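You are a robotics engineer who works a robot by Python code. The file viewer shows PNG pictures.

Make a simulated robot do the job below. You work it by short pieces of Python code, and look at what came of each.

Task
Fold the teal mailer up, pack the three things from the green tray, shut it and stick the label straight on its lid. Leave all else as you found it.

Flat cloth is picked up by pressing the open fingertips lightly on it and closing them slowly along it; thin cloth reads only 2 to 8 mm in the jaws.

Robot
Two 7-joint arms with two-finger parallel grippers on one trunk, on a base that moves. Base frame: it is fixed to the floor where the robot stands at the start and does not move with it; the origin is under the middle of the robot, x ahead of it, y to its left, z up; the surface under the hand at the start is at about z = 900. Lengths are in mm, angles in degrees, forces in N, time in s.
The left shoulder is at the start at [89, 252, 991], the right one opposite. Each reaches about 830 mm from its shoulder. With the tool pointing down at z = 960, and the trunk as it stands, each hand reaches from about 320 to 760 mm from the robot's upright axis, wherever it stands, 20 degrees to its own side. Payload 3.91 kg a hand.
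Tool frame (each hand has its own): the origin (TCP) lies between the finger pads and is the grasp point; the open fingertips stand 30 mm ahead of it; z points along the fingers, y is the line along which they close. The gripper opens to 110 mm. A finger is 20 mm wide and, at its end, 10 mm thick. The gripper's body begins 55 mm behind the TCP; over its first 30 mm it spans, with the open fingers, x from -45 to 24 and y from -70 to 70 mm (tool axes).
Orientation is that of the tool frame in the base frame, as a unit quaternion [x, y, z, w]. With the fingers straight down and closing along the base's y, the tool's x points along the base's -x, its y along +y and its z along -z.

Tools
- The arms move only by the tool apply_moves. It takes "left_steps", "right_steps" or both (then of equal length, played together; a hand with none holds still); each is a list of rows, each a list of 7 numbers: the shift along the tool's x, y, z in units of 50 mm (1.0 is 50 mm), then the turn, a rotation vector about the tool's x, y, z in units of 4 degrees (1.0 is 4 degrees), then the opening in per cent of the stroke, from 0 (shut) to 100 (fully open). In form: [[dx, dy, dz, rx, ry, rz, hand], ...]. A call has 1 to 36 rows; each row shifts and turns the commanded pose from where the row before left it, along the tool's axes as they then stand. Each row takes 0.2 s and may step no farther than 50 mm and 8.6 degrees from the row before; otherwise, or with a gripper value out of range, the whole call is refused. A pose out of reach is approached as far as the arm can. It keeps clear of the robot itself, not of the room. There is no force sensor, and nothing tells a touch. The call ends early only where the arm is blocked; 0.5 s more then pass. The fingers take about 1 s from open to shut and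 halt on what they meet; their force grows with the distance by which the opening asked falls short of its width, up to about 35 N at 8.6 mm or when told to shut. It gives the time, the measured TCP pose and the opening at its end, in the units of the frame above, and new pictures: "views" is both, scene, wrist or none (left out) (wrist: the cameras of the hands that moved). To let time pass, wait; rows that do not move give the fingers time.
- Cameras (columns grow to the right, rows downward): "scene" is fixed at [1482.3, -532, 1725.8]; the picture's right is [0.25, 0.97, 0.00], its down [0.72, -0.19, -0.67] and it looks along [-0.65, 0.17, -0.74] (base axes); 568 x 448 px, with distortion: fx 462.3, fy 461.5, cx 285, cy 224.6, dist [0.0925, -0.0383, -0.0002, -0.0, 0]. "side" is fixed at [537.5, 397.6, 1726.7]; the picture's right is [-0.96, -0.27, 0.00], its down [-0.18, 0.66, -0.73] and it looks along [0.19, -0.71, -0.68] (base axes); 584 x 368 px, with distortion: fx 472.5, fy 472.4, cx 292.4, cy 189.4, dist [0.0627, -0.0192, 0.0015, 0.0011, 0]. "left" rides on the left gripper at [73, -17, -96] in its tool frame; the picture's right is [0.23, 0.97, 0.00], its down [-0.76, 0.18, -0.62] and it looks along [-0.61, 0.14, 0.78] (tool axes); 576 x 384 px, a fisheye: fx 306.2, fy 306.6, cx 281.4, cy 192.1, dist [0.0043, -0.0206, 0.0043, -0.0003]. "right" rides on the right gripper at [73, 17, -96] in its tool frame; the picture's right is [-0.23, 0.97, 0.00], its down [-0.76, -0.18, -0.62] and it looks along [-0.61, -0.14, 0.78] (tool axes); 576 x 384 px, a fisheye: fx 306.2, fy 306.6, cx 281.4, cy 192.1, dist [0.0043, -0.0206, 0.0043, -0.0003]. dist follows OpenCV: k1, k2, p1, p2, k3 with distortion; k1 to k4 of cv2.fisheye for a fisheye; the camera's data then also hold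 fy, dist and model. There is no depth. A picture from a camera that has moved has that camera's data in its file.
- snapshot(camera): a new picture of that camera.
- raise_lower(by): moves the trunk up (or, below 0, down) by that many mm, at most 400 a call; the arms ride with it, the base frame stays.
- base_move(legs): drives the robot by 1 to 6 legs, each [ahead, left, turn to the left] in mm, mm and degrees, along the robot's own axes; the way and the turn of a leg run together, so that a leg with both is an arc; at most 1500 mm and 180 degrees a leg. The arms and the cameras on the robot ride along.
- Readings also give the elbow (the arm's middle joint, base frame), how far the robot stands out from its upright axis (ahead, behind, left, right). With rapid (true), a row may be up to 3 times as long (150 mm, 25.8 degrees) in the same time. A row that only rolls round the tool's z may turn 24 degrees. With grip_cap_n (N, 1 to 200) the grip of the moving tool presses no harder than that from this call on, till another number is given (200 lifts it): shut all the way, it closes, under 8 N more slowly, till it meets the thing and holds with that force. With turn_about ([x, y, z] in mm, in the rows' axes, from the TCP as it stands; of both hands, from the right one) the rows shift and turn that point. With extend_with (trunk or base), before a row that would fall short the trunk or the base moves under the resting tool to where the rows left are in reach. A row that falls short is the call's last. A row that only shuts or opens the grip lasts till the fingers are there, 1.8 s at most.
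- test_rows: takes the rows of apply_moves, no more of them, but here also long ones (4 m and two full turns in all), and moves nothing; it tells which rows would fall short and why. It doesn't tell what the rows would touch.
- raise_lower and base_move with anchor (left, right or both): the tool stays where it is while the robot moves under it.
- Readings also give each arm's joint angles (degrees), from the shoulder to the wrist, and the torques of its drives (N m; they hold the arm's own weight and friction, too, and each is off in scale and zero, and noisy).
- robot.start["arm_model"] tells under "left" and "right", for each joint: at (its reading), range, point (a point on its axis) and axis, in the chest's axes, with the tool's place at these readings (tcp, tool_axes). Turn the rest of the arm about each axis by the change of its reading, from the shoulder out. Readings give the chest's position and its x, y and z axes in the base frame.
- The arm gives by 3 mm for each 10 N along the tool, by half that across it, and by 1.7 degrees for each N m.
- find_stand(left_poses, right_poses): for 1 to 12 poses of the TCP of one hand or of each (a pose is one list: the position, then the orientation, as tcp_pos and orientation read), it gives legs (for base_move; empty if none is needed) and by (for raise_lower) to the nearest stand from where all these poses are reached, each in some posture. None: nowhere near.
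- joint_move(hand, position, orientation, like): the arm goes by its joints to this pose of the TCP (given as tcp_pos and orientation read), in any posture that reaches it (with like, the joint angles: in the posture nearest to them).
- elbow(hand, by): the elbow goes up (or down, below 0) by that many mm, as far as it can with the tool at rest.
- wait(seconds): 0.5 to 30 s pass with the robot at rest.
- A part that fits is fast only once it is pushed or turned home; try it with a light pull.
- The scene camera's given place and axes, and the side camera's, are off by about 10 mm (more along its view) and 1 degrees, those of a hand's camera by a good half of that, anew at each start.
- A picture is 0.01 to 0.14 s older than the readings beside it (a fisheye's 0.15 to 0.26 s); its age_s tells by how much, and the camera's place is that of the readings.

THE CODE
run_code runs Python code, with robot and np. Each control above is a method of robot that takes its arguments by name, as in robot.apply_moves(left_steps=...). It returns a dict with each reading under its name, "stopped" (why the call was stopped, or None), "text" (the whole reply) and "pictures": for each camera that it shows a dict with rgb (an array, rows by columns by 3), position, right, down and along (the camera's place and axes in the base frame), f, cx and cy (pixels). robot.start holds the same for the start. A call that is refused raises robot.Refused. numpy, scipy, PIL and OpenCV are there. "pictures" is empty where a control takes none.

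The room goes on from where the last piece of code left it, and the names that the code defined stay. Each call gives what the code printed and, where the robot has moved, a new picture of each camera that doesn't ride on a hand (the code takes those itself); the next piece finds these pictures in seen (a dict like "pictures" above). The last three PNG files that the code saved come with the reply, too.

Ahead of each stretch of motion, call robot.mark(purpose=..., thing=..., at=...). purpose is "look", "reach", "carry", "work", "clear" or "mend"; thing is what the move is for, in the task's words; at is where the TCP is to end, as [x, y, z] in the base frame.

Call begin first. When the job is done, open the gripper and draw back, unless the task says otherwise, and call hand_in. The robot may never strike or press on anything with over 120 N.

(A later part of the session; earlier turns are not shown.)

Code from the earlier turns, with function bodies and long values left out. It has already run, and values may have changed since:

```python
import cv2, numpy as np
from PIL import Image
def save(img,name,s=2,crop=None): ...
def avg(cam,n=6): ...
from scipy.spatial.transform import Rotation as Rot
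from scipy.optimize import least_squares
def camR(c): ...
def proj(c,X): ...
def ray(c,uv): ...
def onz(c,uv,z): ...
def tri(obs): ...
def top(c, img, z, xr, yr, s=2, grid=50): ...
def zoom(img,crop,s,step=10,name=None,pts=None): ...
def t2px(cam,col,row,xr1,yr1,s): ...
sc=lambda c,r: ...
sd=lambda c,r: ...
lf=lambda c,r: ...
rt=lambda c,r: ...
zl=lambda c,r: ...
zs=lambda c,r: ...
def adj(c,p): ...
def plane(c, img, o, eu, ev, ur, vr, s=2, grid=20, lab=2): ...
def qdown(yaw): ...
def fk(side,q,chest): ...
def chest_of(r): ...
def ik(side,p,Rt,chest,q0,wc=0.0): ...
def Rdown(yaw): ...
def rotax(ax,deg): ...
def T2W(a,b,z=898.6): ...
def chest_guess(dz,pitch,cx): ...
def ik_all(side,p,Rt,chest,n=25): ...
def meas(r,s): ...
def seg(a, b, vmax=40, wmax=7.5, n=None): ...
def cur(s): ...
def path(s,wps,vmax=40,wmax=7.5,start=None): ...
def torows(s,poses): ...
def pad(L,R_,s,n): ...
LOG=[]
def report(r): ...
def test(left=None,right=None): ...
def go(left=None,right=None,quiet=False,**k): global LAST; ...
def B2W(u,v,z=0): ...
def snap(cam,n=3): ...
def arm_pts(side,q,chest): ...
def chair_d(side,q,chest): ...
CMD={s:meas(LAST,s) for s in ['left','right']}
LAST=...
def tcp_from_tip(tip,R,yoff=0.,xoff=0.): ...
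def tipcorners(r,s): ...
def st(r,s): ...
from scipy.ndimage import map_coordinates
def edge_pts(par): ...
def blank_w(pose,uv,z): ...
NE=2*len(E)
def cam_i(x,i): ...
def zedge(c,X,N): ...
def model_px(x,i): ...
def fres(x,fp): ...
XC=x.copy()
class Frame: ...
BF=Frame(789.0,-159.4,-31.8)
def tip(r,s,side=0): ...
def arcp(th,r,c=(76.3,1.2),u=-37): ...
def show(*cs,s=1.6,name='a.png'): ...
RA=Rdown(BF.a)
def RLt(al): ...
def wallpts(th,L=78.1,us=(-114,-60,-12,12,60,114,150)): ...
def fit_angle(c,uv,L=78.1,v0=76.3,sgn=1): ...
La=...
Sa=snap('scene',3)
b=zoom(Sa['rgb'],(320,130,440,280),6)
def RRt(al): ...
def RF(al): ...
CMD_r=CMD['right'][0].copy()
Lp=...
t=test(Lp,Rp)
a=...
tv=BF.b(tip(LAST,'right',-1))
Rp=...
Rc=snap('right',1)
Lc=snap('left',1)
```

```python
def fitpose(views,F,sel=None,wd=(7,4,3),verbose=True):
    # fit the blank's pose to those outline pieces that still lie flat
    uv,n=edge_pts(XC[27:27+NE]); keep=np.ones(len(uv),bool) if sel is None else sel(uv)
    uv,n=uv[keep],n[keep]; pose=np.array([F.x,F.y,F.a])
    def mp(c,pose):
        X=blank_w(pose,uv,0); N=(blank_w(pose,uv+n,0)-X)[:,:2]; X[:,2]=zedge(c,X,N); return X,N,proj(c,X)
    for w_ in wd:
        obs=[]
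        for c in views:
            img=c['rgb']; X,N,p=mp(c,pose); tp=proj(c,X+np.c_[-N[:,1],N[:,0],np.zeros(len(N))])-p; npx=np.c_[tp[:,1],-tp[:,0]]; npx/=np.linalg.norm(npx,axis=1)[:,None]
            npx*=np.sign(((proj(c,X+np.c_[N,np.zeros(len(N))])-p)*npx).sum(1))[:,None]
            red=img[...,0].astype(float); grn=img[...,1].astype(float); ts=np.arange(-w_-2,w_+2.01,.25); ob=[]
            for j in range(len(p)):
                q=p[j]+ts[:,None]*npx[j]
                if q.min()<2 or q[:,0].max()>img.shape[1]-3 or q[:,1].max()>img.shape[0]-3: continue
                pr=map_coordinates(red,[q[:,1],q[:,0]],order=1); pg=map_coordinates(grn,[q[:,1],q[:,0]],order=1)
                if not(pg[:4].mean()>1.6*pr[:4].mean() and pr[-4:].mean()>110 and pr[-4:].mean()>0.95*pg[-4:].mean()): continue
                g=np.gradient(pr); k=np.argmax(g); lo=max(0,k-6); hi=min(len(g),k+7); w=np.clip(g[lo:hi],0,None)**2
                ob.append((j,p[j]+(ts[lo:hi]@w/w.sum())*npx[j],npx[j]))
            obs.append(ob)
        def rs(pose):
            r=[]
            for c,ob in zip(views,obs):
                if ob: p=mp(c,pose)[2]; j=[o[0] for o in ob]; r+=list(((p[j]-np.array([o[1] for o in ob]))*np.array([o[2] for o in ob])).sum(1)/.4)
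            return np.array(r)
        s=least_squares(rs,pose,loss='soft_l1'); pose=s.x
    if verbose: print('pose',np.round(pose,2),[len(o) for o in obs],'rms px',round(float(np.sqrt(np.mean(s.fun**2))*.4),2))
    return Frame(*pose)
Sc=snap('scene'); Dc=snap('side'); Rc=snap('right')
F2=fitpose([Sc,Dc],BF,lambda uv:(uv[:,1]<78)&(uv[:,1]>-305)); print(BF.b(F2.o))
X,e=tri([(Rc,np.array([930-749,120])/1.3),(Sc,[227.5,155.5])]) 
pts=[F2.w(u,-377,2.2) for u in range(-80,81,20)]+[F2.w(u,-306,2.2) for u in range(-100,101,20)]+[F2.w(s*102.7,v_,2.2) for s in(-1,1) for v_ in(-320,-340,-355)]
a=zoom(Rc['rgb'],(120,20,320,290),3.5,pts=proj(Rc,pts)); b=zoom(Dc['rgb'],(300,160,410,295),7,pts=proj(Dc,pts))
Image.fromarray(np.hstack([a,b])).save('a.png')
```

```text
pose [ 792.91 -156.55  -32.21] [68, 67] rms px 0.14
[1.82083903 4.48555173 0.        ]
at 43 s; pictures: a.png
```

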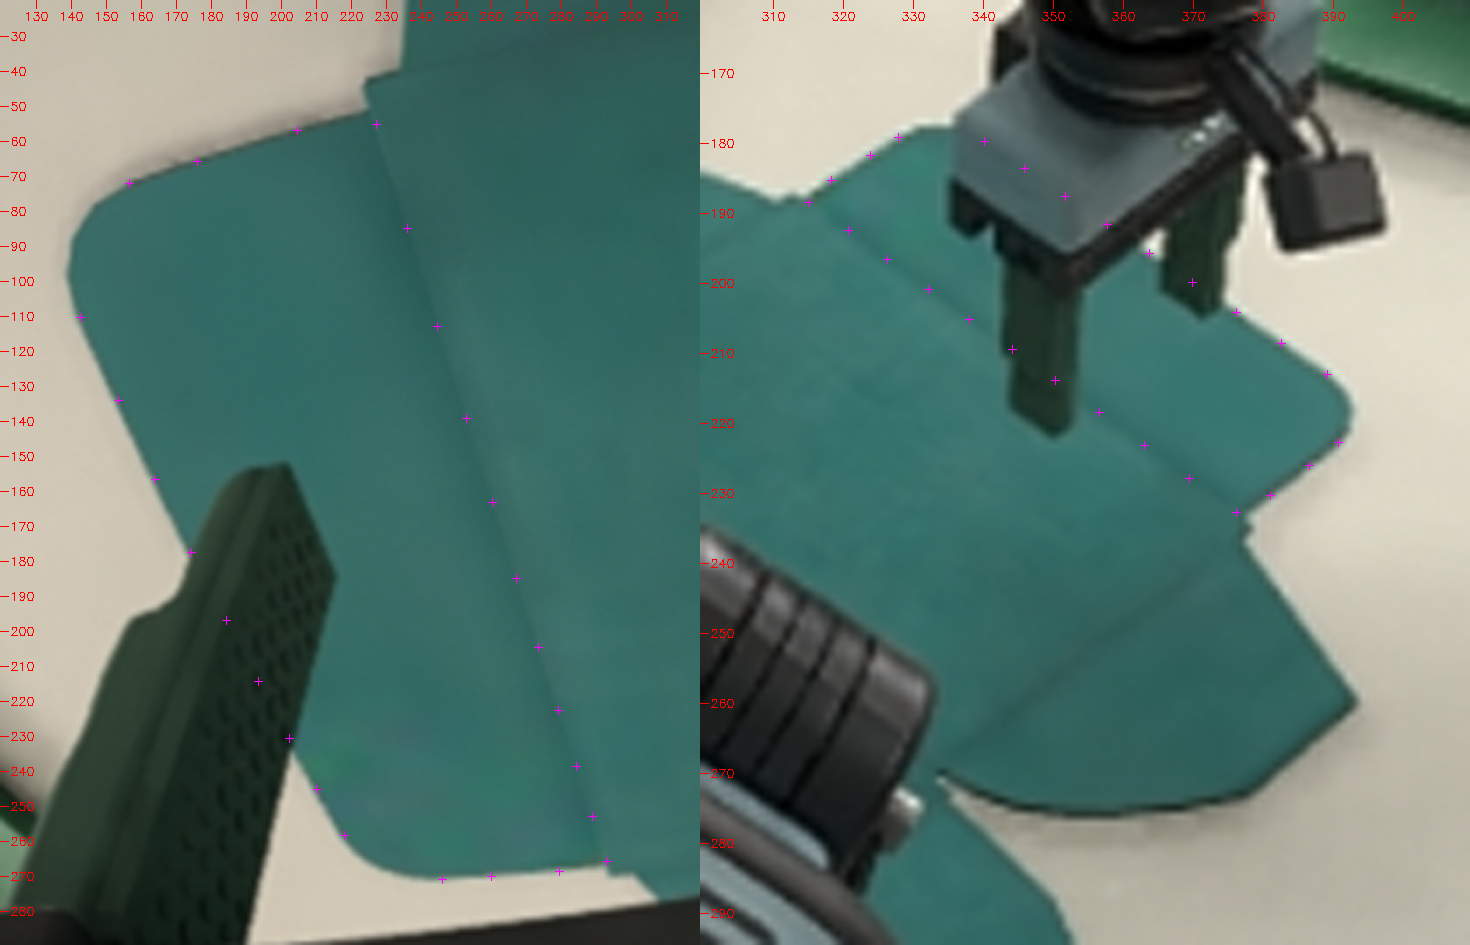

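```python
BF=F2; RA=Rdown(BF.a)
def predict(side,poses,q=None,ch=None):
    ch=ch or chest_of(LAST); q=np.array(LAST[side+'_joint angles'] if q is None else q,float); out=[]
    x0,R0_,_,_=fk(side,LAST[side+'_joint angles'],ch); off=meas(LAST,side)[0]-x0
    for p,R,g in poses:
        for it in range(6):
            x,Rm,pts,axs=fk(side,q,ch); J=np.array([np.r_[np.cross(a,x-pt)/1000,a*.25] for a,pt in zip(axs,pts)]).T
            e=np.r_[(p-off-x)/1000,Rot.from_matrix(R@Rm.T).as_rotvec()*.25]; q=q+np.degrees(J.T@np.linalg.solve(J@J.T+1e-6*np.eye(6),e))
        out.append(q.copy())
    return out
RP=rotax(BF.v,-15)@rotax(BF.u,-12)@RA
def wallp(u,th,r): return BF.w(u,76.3+r*np.cos(np.radians(th)),1.2+r*np.sin(np.radians(th)))
Lp=path('left',[(CMD['left'][0]+[0,0,25],None,0,25),(tcp_from_tip(BF.w(-68,40,92),RF(20)),RF(20),20),(tcp_from_tip(wallp(-60,78,96),RP),RP,32,30),(tcp_from_tip(wallp(-55,78,40),RP),RP,32,22)])
Rp=path('right',[(tcp_from_tip(BF.w(-60,-392,45),RRt(45)),RRt(45),0),(tcp_from_tip(BF.w(-60,-392,12),RRt(52)),RRt(52),0,15)])
qs=predict('right',Rp); print([round(chair_d('right',q,chest_of(LAST))) for q in qs],np.round(qs[-1]))
print(len(Lp),len(Rp)); t=test(Lp,Rp)
```

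```text
[265, 240, 217, 194, 172, 149, 126, 114, 103, 91] [ 100.   65. -102.   83.  146.  -55.   -1.]
10 10
every row is in reach
at 43 s; pictures: scene, side
```

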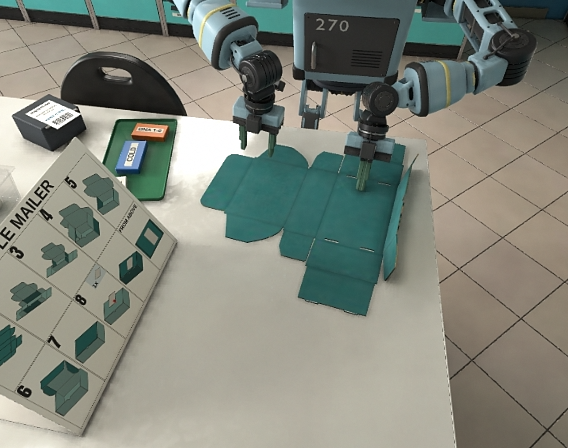

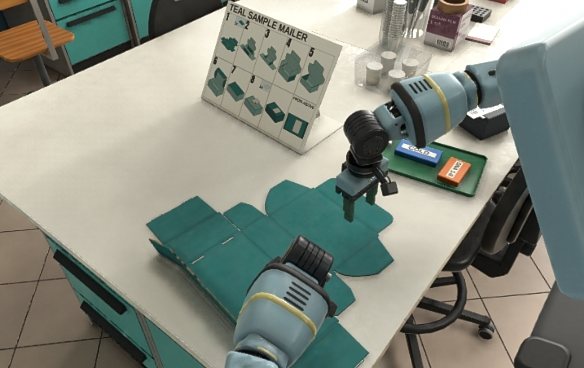

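```python
for yw in [0,10,20,30,-20]:
    Rz=rotax([0,0,1],yw) if yw else np.eye(3)
    Rq=path('right',[(tcp_from_tip(BF.w(-60,-392,45),Rz@RRt(45)),Rz@RRt(45),0),(tcp_from_tip(BF.w(-60,-392,12),Rz@RRt(52)),Rz@RRt(52),0,15)])
    qs=predict('right',Rq); print(yw,round(chair_d('right',qs[-1],chest_of(LAST))),np.round(qs[-1]),np.round(fk('right',qs[-1],chest_of(LAST))[2][3]))
# how well does the predictor match an earlier move?
a,b=LOG[-3],LOG[-2]
i=[k for k,r in enumerate(LOG) if abs(r['left_joint angles'][6]+172)<1][0]
r0,r1=LOG[i-1],LOG[i]; keep=LAST; LAST=r0
print(np.round(predict('left',seg(meas(r0,'left')+(0,),meas(r1,'left')+(0,),10,2))[-1]),r1['left_joint angles']); LAST=keep
```

```text
0 91 [ 100.   65. -102.   83.  146.  -55.   -1.] [ 158. -555. 1160.]
10 99 [ 100.   60. -101.   74.  147.  -67.   -8.] [ 187. -549. 1155.]
20 111 [ 100.   54. -100.   65.  146.  -78.  -15.] [ 219. -540. 1150.]
30 128 [ 100.   48. -100.   55.  145.  -88.  -23.] [ 253. -526. 1146.]
-20 86 [ 103.   73. -106.   98.  138.  -32.   19.] [ 113. -558. 1170.]
[ 103.   30.  -87.   50.  -61.   80. -173.] [100.4, 29.2, -79.6, 49.4, -66.5, 82.7, -172.2]
at 43 s; pictures: none, as the robot has not moved
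```

```python
def RRy(al,yw): return (rotax([0,0,1],yw) if yw else np.eye(3))@RRt(al)
Rp=path('right',[(tcp_from_tip(BF.w(-60,-385,48),RRy(36,22)),RRy(36,22),0)],vmax=12,wmax=5)
robot.mark(purpose='reach',thing='teal mailer, front wall',at=[float(a) for a in Lp[-1][0]])
go(Lp,Rp); print(LAST['right_elbow'],chair_d('right',LAST['right_joint angles'],chest_of(LAST)))
Lc=snap('left',1); Rc=snap('right',1); show(Lc,Rc,s=1.3)
Rq=path('right',[(tcp_from_tip(BF.w(-60,-388,12),RRy(52,22)),RRy(52,22),0,15)])
qs=predict('right',Rq); print([round(chair_d('right',q,chest_of(LAST))) for q in qs])
```

```text
left at [788.5 -45.2 969.7] err [0.1 1.1 0.7] [-0.1 -0.1 -0.2] open 31.7 q [ 104.   36.  -87.   84.  -95.   69. -144.]
right at [ 534.1 -466.8  972. ] err [ 0.3  0.9 -0.6] [-0.1 -0.2  0.1] open 0.0 q [ 114.   56. -107.   78.  132.  -73.   -1.]
[214.5, -544.2, 1195.3] 159.6512883499771
[144, 129, 115]
at 47 s; pictures: scene, side, a.png
```

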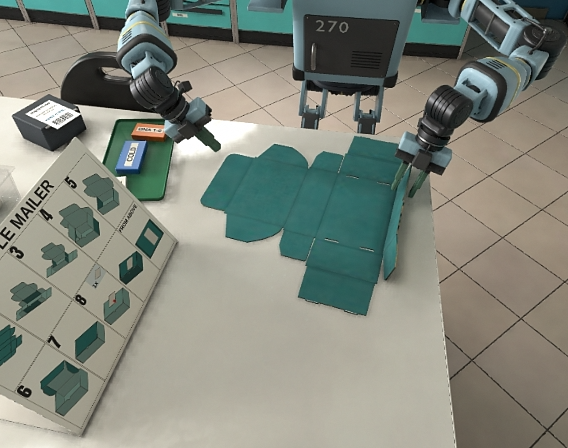

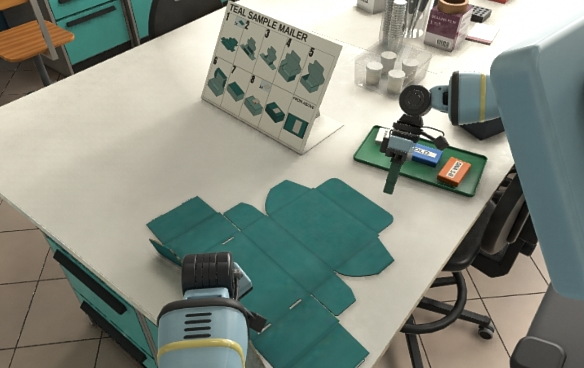

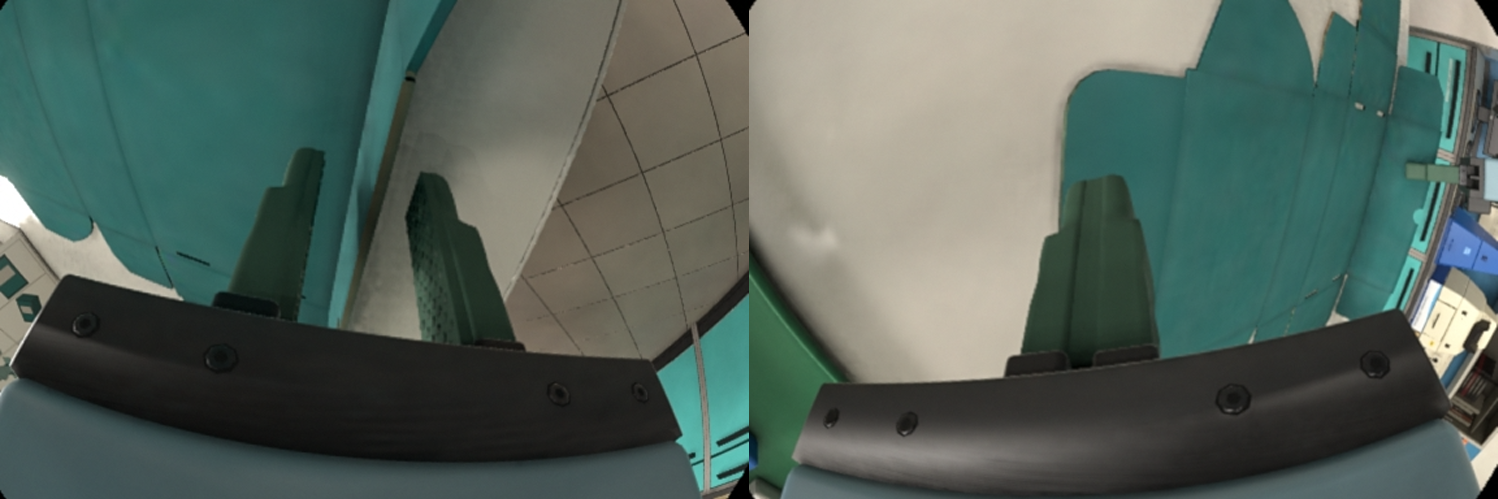

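```python
def about(pose,c,ax,deg,g=None):
    Rm=rotax(ax,deg); return (c+Rm@(pose[0]-c),Rm@pose[1],pose[2] if g is None else g)
robot.mark(purpose='work',thing='teal mailer, tip the blank up',at=[float(a) for a in CMD['left'][0]+[0,0,60]])
p0=cur('left'); go([(p0[0],p0[1],0)],None,grip_cap_n=22)
PIN=cur('left'); piv=BF.w(186,0,0)
Lp=[about(PIN,piv,BF.v,a) for a in (2,5,8,11,13.5,15)]
Rp=path('right',[(tcp_from_tip(BF.w(-55,-394,13),RRy(50,22)),RRy(50,22),0)],vmax=8,wmax=3)
go(Lp,Rp); print(LAST['right_elbow'],chair_d('right',LAST['right_joint angles'],chest_of(LAST)))
Lc=snap('left',1); Rc=snap('right',1); show(Lc,Rc,s=1.3)
```

```text
left at [788.7 -45.3 968.6] err [ 0.3  1.  -0.4] [ 0.2  0.3 -0.1] open 2.9 q [ 104.   36.  -87.   84.  -95.   70. -144.]
right at [ 534.2 -467.1  972. ] err [ 0.4  0.6 -0.6] [-0.1 -0.1  0.2] open 0.0 q [ 114.   56. -107.   78.  132.  -73.   -1.]
left at [ 809.5  -61.1 1031.7] err [-1.1 -0.8  0.7] [-0.2 -0.2  0. ] open 2.9 q [ 111.   23.  -84.   59.  -82.   89. -154.]
right at [ 533.2 -483.9  932.4] err [ 0.9 -0.7 -0.2] [-0.  -0.1  0.2] open 0.0 q [ 102.   53. -101.   64.  145.  -79.  -16.]
[227.7, -537.6, 1151.9] 117.06491523098755
at 50 s; pictures: scene, side, a.png
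```

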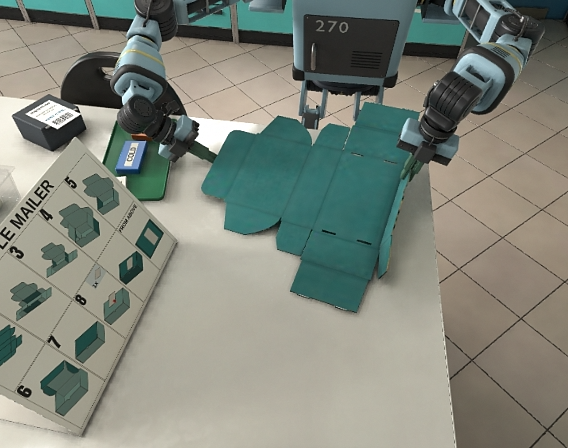

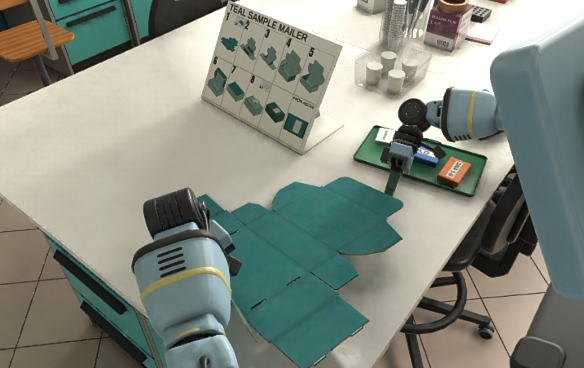

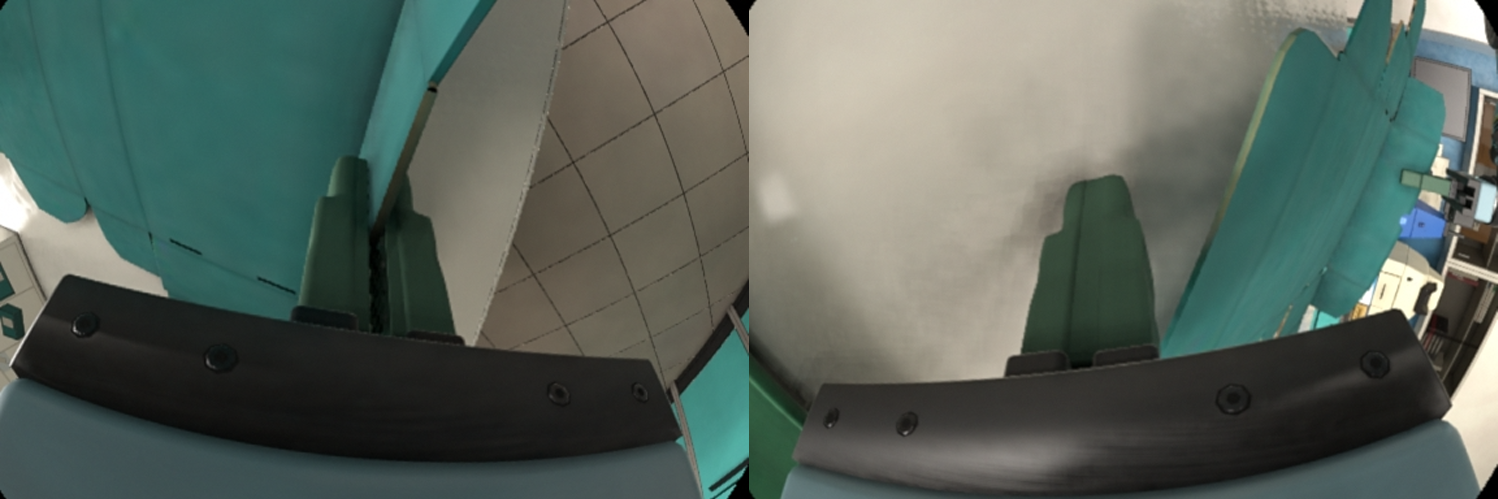

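```python
Sc=snap('scene'); Dc=snap('side')
def fit_flat(views,F,sel,x0):
    pass
a=zoom(Sc['rgb'],(190,105,320,245),5); b=zoom(Dc['rgb'],(300,160,430,300),5)
Image.fromarray(np.hstack([a,b])).save('a.png')
print(np.round(BF.b(tip(LAST,'right')),1))
X,e=tri([(Sc,[255,134.5]),(Dc,[388,222.5])]); print(np.round(BF.b(X),1),e)
X,e=tri([(Sc,[278,116]),(Dc,[402.5,238.5])]); print(np.round(BF.b(X),1),e)
X,e=tri([(Sc,[232,131.5]),(Dc,[403,203]),(Rc,np.array([1290-749,35])/1.3)]); print(np.round(BF.b(X),1),e)
```

```text
[ -53.9 -394.1   12.8]
[-125.8 -306.9   59.2] [2.407196663402318, 2.407196663402265]
[-187.6 -266.7   87. ] [1.1184330072310917, 1.11843300723119]
[-114.1 -368.6   65.6] [1.2921958359517436, 1.1391881731167512, 0.3598153471710709]
at 50 s; pictures: a.png
```

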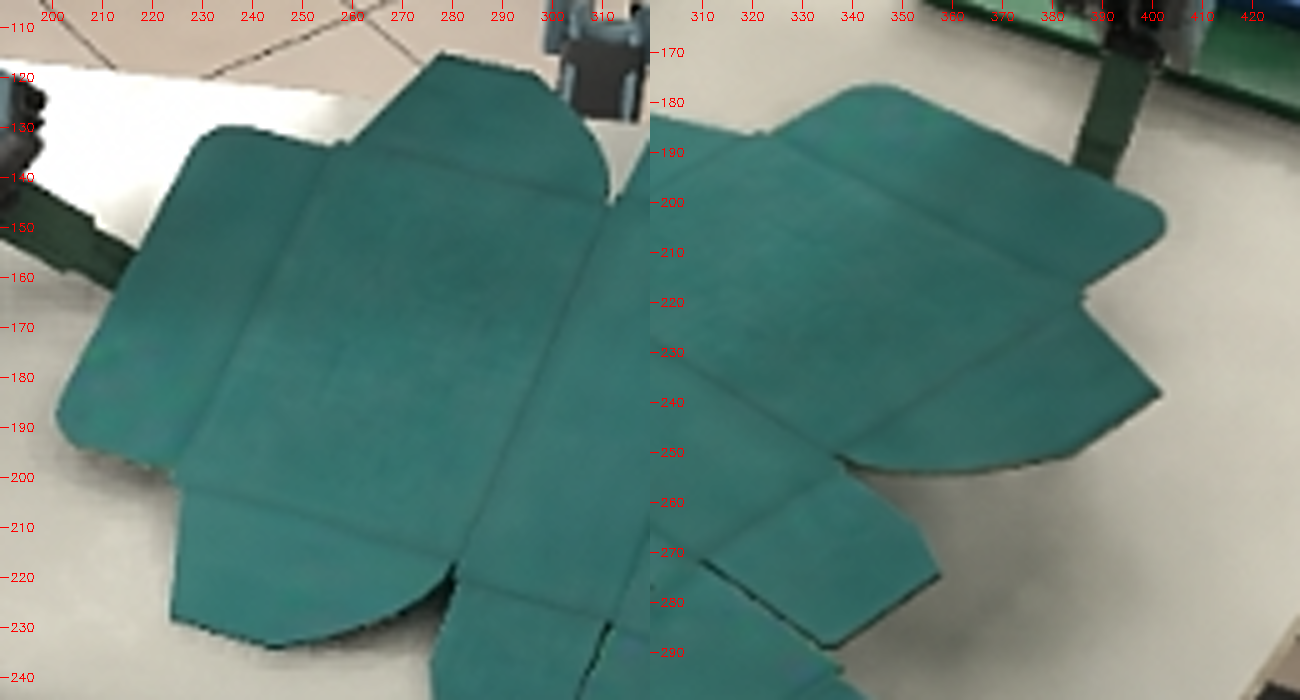

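```python
Rp=path('right',[(tcp_from_tip(BF.w(-68,-356,13),RRy(50,20)),RRy(50,20),0,14),(tcp_from_tip(BF.w(-70,-348,22),RRy(50,18)),RRy(50,18),0,4)])
Lp=[cur('left')]*3+[about(PIN,piv,BF.v,a) for a in (12,8,4.5,2,0)]
robot.mark(purpose='work',thing='teal mailer, get under the lid',at=[float(a) for a in Rp[-1][0]])
go(Lp,Rp); print(LAST['right_elbow'],chair_d('right',LAST['right_joint angles'],chest_of(LAST)))
Sc=snap('scene'); Dc=snap('side'); Lc=snap('left',1); Rc=snap('right',1); show(Lc,Rc,s=1.3)
c0=BF.w(-55,85,0); o=c0+rotax([0,0,1],-3)@(BF.o-c0)
F2=fitpose([Sc,Dc],Frame(o[0],o[1],BF.a-3),lambda uv:(np.abs(uv[:,1])<78)); print(BF.b(F2.o))
```

```text
left at [789.2 -45.  969.6] err [0.8 1.3 0.6] [-0.4  0.1 -0.1] open 2.9 q [ 105.   36.  -88.   84.  -94.   69. -144.]
right at [ 542.  -436.6  940.7] err [-0.5 -0.6 -0.9] [-0.2 -0.1 -0. ] open 0.0 q [ 104.   55. -103.   77.  144.  -68.   -6.]
[214.0, -544.8, 1159.4] 124.56363261954158
pose [ 793.58 -163.92  -34.77] [24, 27] rms px 1.83
[ 4.49531399 -5.87808313  0.        ]
at 52 s; pictures: scene, side, a.png
```

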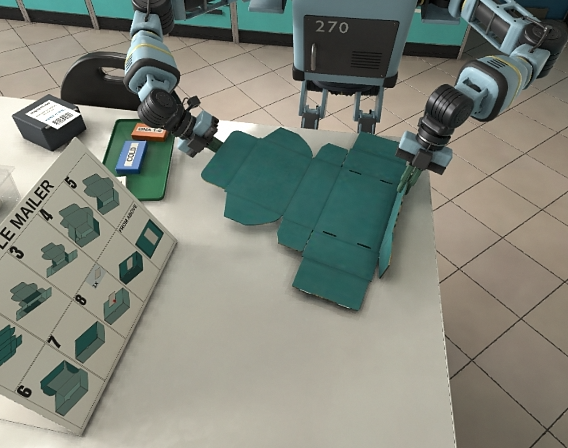

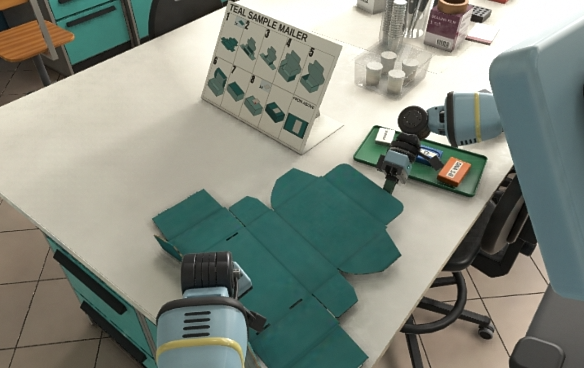

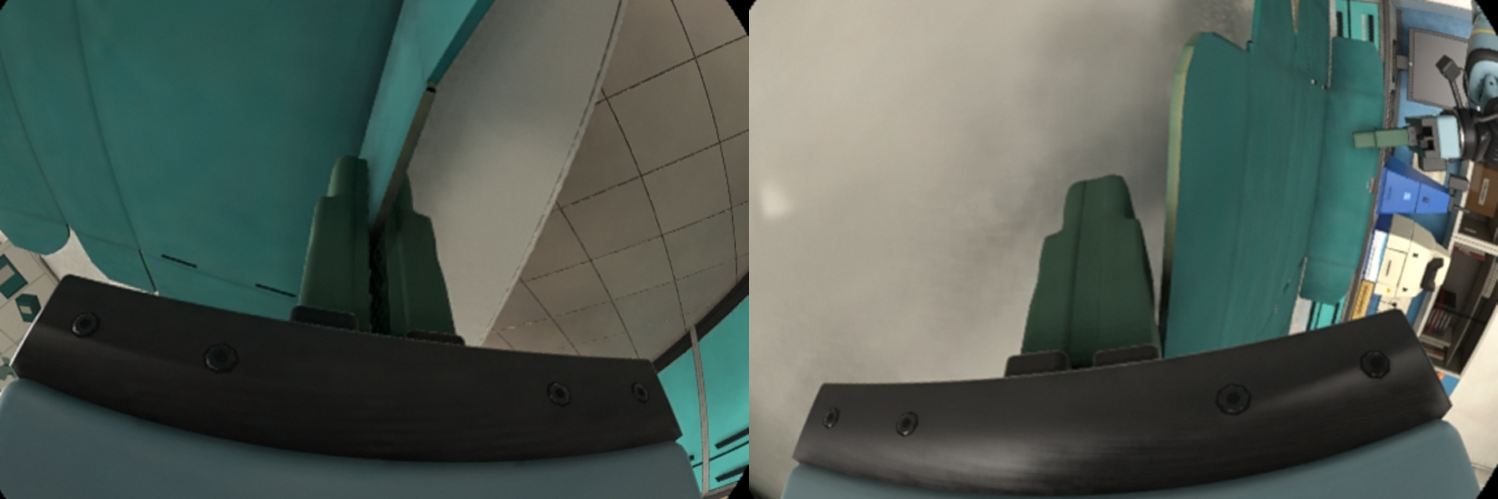

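```python
Fold=BF; BF=Frame(794.5,-162,-35.0); RA=Rdown(BF.a)
p0=cur('left'); up=-p0[1][:,2]
Lp=[(p0[0],p0[1],24)]
Lp+=path('left',[(p0[0]+up*55,p0[1],24,28),(tcp_from_tip(BF.w(-105,50,98),RF(28)),RF(28),10,30),(tcp_from_tip(BF.w(-150,24,45),RF(40)),RF(40),0,32),(tcp_from_tip(BF.w(-156,22,16),RF(40)),None,0,16),(tcp_from_tip(BF.w(-156,22,-3),RF(40)),None,0,7)],start=Lp[-1])
t=test(Lp); qs=predict('left',Lp); print(np.round(qs[-1]),np.round(fk('left',qs[-1],chest_of(LAST))[2][[3,5]]))
if 'every row' in t['text']:
    robot.mark(purpose='reach',thing='teal mailer, hold it down',at=[float(a) for a in Lp[-1][0]])
    go(Lp); print(st(LAST,'left'))
    Sc=snap('scene'); Dc=snap('side'); Lc=snap('left',1); Rc=snap('right',1); show(Lc,Rc,s=1.3)
    F2=fitpose([Sc,Dc],BF,lambda uv:(np.abs(uv[:,1])<78)); print(BF.b(F2.o))
```

```text
every row is in reach
[  99.   41. -101.  124. -148.   71.  -96.] [[ 628.  321. 1133.]
 [ 563.   26. 1067.]]
left at [662.3 -42.3 931.3] err [-1.2  1.1 11. ] [-0.6 -1.   0.1] open 0.0 q [  98.   42.  -99.  125. -149.   72.  -98.]
right at [ 539.8 -435.1  941.7] err [-2.7  0.9  0.1] [-0.2 -0.1 -0. ] open 0.0 q [ 104.   55. -103.   76.  144.  -68.   -6.]
(array([662.3, -42.3, 931.3]), array([-1.2,  1.1, 11. ]), array([ 4.3,  1.2, -1.4, -0. ,  2. , -0.1,  0.1]))
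pose [ 788.29 -152.82  -35.35] [39, 20] rms px 0.54
[-10.3465292    3.95813702   0.        ]
at 55 s; pictures: scene, side, a.png
```

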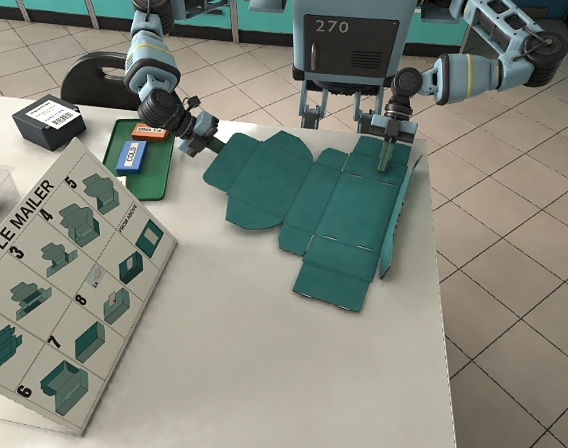

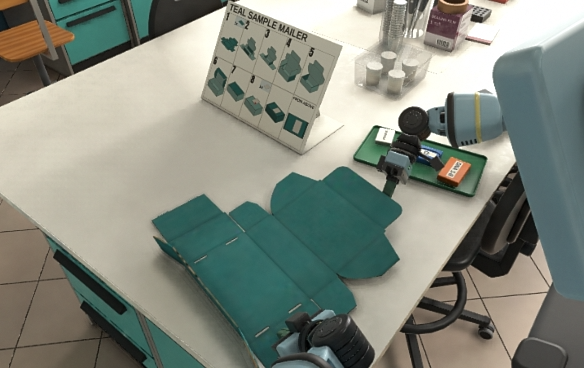

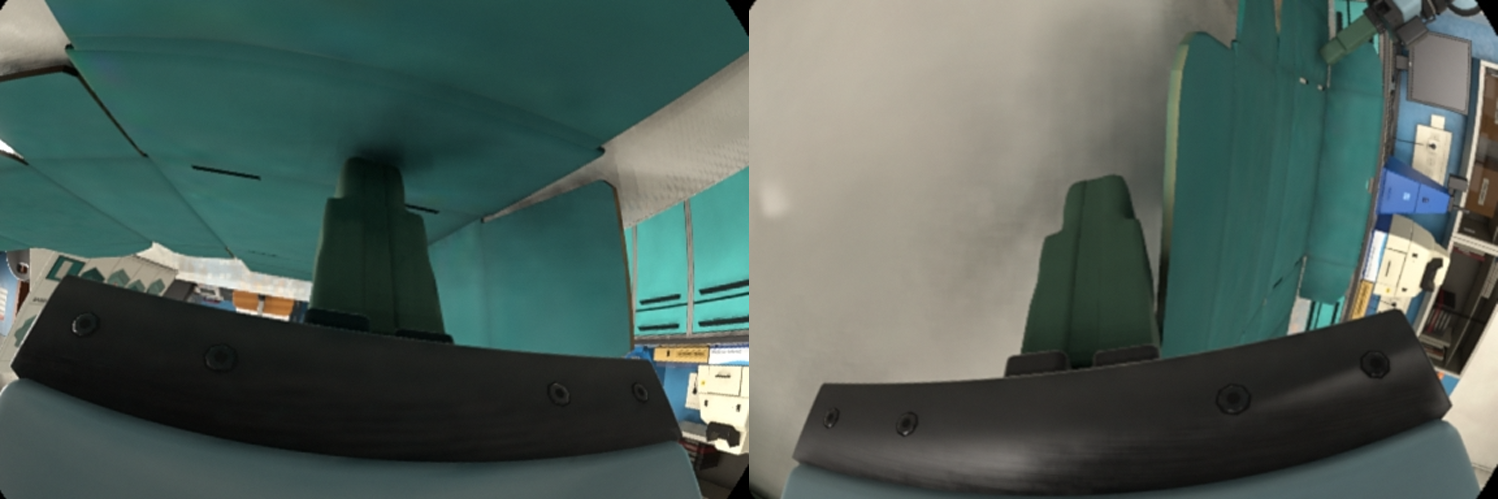

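```python
BF=F2; RA=Rdown(BF.a); print(np.round(BF.b(tip(LAST,'left')),1),np.round(BF.b(tip(LAST,'right')),1))
def rp(u,v,z,al,yw,g=0,vm=25): 
    R_=RRy(al,yw); return (tcp_from_tip(BF.w(u,v,z),R_),R_,g,vm)
Rp=path('right',[rp(-54,-338,60,51,19),rp(-58,-308,125,53,15),rp(-62,-258,178,55,10),rp(-66,-198,210,57,5)])
qs=predict('right',Rp); print([round(chair_d('right',q,chest_of(LAST))) for q in qs],np.round(qs[-1])); t=test(None,Rp)
if 'every row' in t['text']:
    robot.mark(purpose='work',thing='teal mailer, back wall and lid',at=[float(a) for a in Rp[-1][0]])
    go(None,Rp); Lc=snap('left',1); Rc=snap('right',1); show(Lc,Rc,s=1.3)
```

```text
[-146.9   17.4    8.4] [ -47.6 -352.6   22.1]
[131, 138, 147, 157, 166, 174, 181, 189, 196, 203, 212] [ 124.   51. -101.   98.  141.  -45.   35.]
every row is in reach
left at [662.3 -42.3 931.2] err [-1.2  1.1 10.9] [-0.7 -1.1  0.1] open 0.0 q [  99.   41. -100.  125. -149.   72.  -97.]
right at [ 606.  -299.2 1126. ] err [-1.2 -1.3 -0.6] [-0.2 -0.1  0. ] open 0.0 q [ 123.   51. -101.   99.  141.  -45.   35.]
at 58 s; pictures: scene, side, a.png
```

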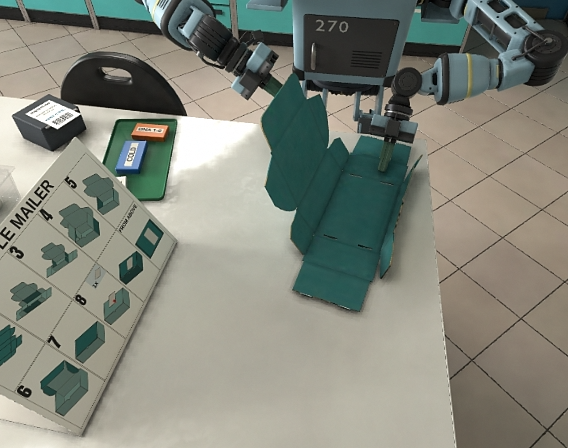

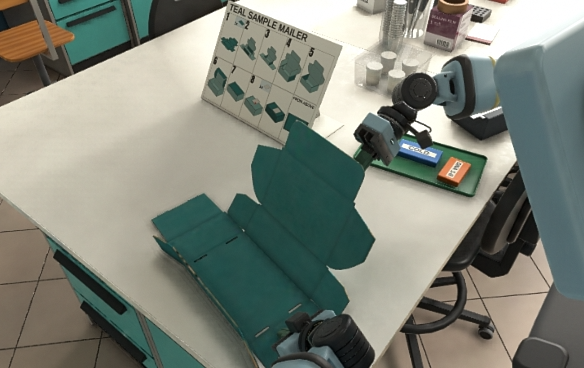

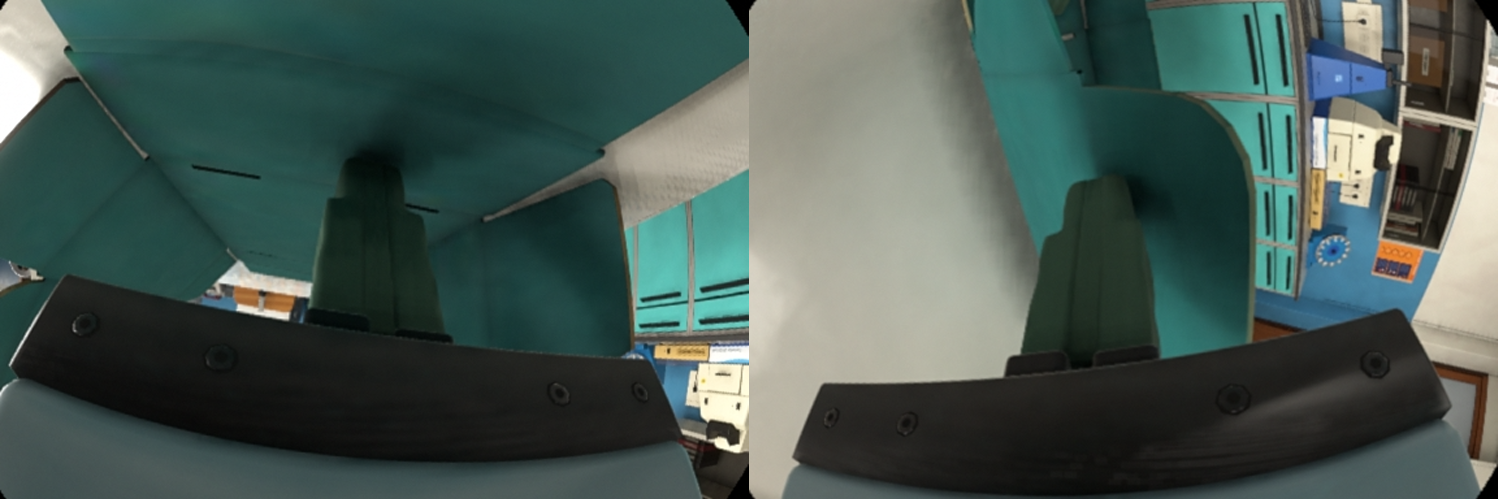

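```python
Rp=path('right',[rp(-66,-155,178,57,3,vm=20),rp(-66,-122,125,56,0,vm=20),rp(-66,-100,75,55,0,vm=18),rp(-66,-86,55,54,0,vm=14)])
t=test(None,Rp)
if 'every row' in t['text']:
    robot.mark(purpose='work',thing='teal mailer, back wall',at=[float(a) for a in Rp[-1][0]])
    go(None,Rp); Lc=snap('left',1); Rc=snap('right',1); show(Lc,Rc,s=1.3)
```

```text
every row is in reach
left at [662.3 -42.3 931.2] err [-1.2  1.1 10.9] [-0.6 -1.2  0.3] open 0.0 q [  99.   41. -100.  125. -149.   72.  -97.]
right at [ 670.3 -205.3  972.8] err [-0.4 -0.7 -0.1] [-0.  -0.2 -0. ] open 0.0 q [ 112.   32. -111.   92.  132.  -22.   40.]
at 61 s; pictures: scene, side, a.png
```

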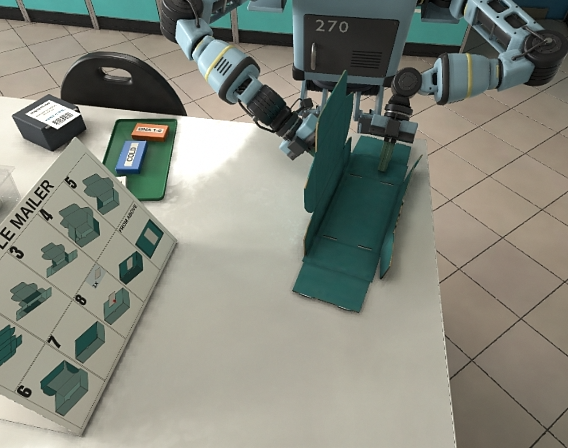

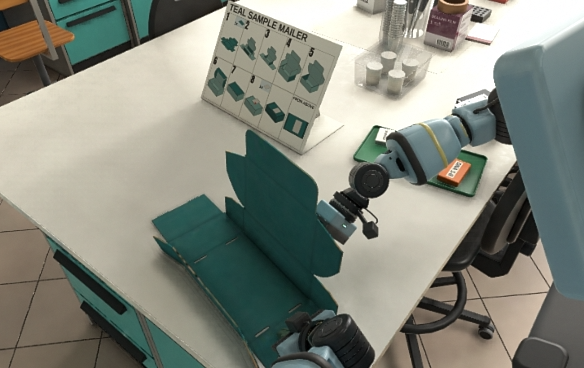

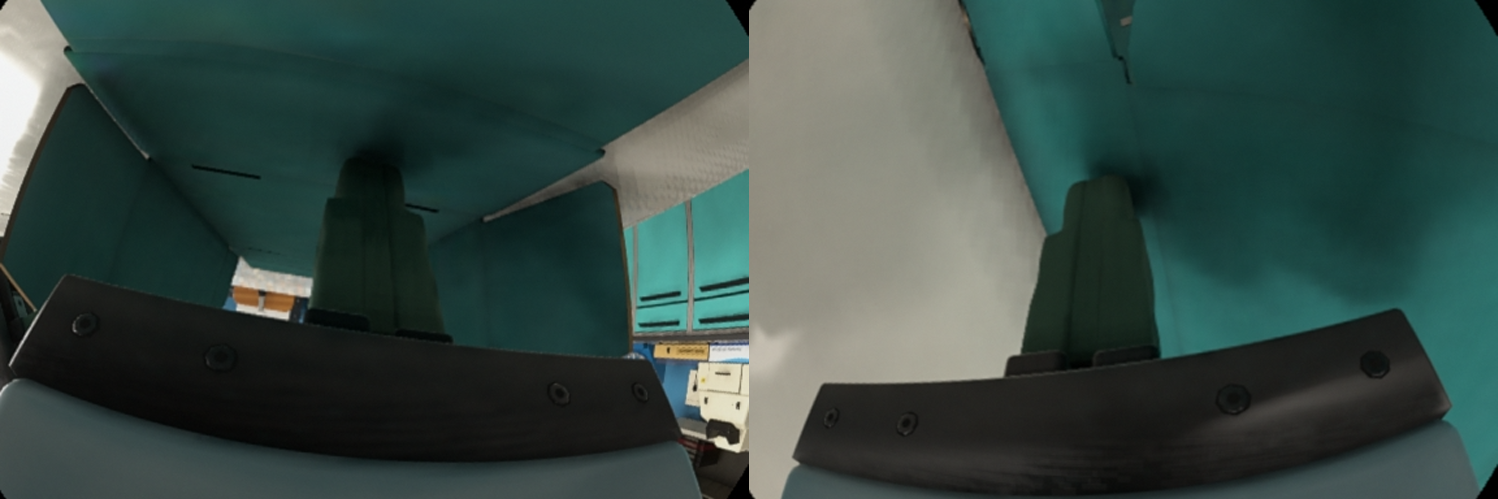

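```python
def bw(th,r=62,al=52):
    c=np.array([-76.5-r*np.cos(np.radians(th)),1.2+r*np.sin(np.radians(th))])-10*np.array([np.cos(np.radians(al)),np.sin(np.radians(al))])
    return rp(-66,c[0],c[1],al,0)[:3]
Rp=[bw(th,al=al) for th,al in [(96,53),(105,52),(114,51),(122,50),(129,49)]]
robot.mark(purpose='work',thing='teal mailer, back wall',at=[float(a) for a in bw(141,al=48)[0]])
go(None,Rp); print(st(LAST,'right'))
for th in (135,140,144):
    e=meas(LAST,'right')[0]-CMD['right'][0]
    if np.linalg.norm(e)>4.5: break
    go(None,[bw(th,al=48)],quiet=True); print(th,st(LAST,'right'),st(LAST,'left')[1])
Lc=snap('left',1); Rc=snap('right',1); show(Lc,Rc,s=1.3)
```

```text
left at [662.3 -42.3 931.2] err [-1.2  1.1 10.9] [-0.7 -1.3  0.2] open 0.0 q [  99.   41. -100.  125. -149.   72.  -97.]
right at [ 694.7 -169.3  962.7] err [-1.2 -0.3  0.9] [ 0.2 -0.2 -0.2] open 0.0 q [ 115.   23. -116.   86.  130.  -22.   48.]
(array([ 694.7, -169.3,  962.7]), array([-1.2, -0.3,  0.9]), array([16.8, -0.1,  7.5, -0.6,  0.1,  0.2, -0.1]))
135 (array([ 697.1, -167.2,  960.6]), array([-1.7, -2.3,  2.6]), array([16.1, -1.4,  6.3, -1. , -0. ,  0.4,  0.1])) [-1.2  1.1 10.9]
140 (array([ 696.8, -165.6,  957.8]), array([-4.1, -3.7,  3.8]), array([13.8, -3. ,  5.8, -1. , -0.1,  0.4, -0.1])) [-1.3  1.1 10.9]
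at 64 s; pictures: scene, side, a.png
```

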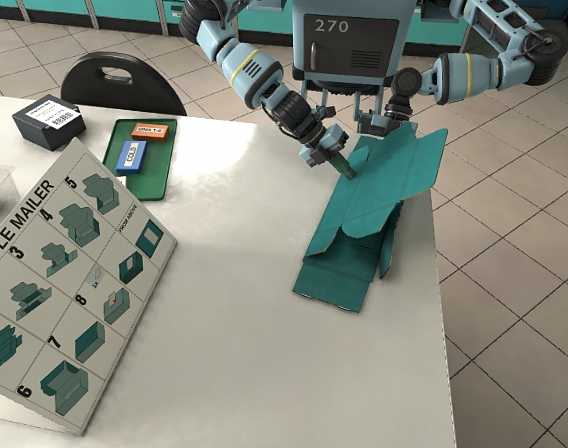

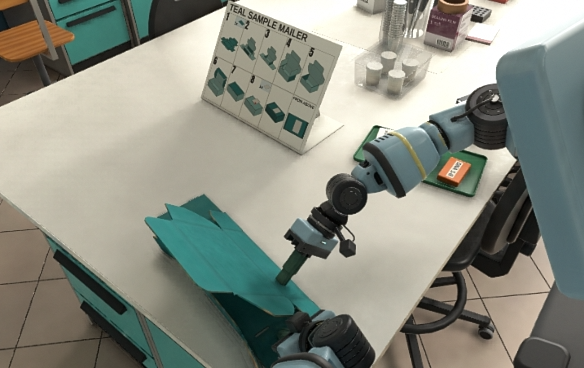

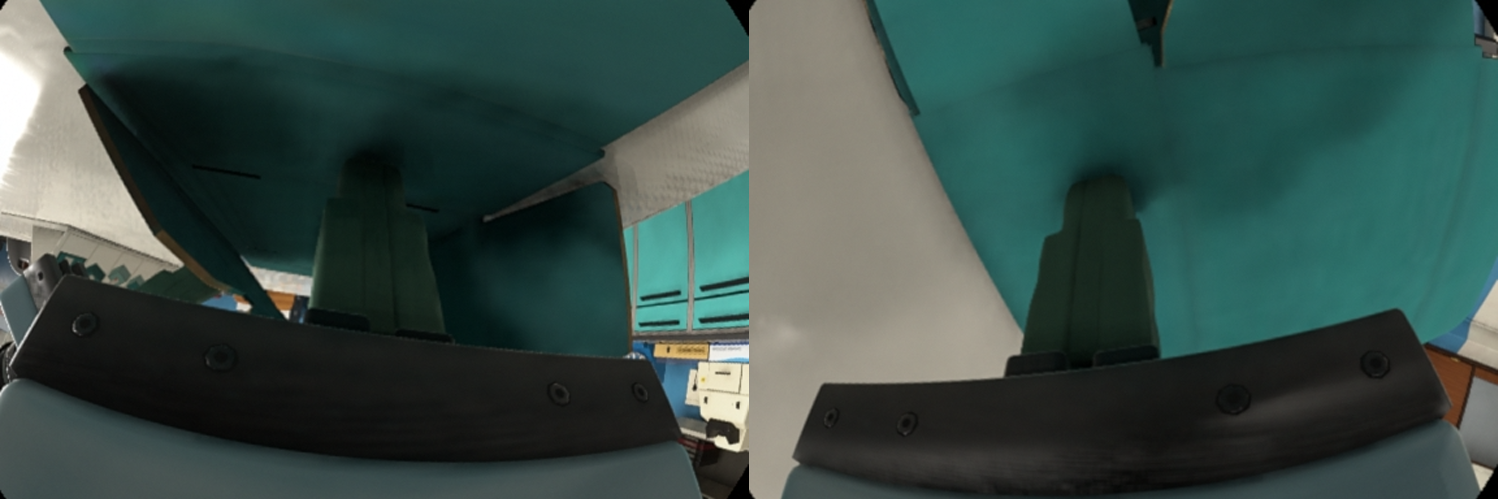

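```python
robot.mark(purpose='work',thing='teal mailer, back wall',at=[float(a) for a in bw(146,al=48)[0]])
go(None,[bw(146,al=48)]*3,quiet=True); print(st(LAST,'right'),np.round(BF.b(tip(LAST,'right')),1))
Sa=snap('scene',1); La=snap('left',1)
Rp=[bw(th,al=al) for th,al in [(135,48),(122,49),(108,50),(94,52),(80,54),(66,56),(54,58)]]
robot.mark(purpose='clear',thing='teal mailer, back wall',at=[float(a) for a in Rp[-1][0]])
go(None,Rp)
Sc=snap('scene'); Dc=snap('side'); Lc=snap('left',1); Rc=snap('right',1); show(La,Lc,s=1.3)
a=zoom(Sa['rgb'],(280,110,460,320),3.5); b=zoom(Sc['rgb'],(250,60,430,320),3.5)
Image.fromarray(np.hstack([np.pad(a,((0,b.shape[0]-a.shape[0]),(0,0),(0,0))),b])).save('b.png')
```

```text
(array([ 700.2, -163. ,  956.2]), array([-3. , -4.2,  7.4]), array([11.3, -4.4,  4.5, -0.6, -0.1,  0.3, -0.1])) [-65.8 -36.8  36. ]
left at [662.4 -42.3 931.2] err [-1.1  1.1 10.9] [-0.7 -1.2 -0.1] open 0.0 q [  99.   41. -100.  125. -149.   72.  -97.]
right at [ 651.  -232.2  960.2] err [-0.3 -0.4  1.1] [-0.3  0.1  0.1] open 0.0 q [ 105.   39. -105.   94.  133.  -23.   32.]
at 67 s; pictures: scene, side, a.png, b.png
```

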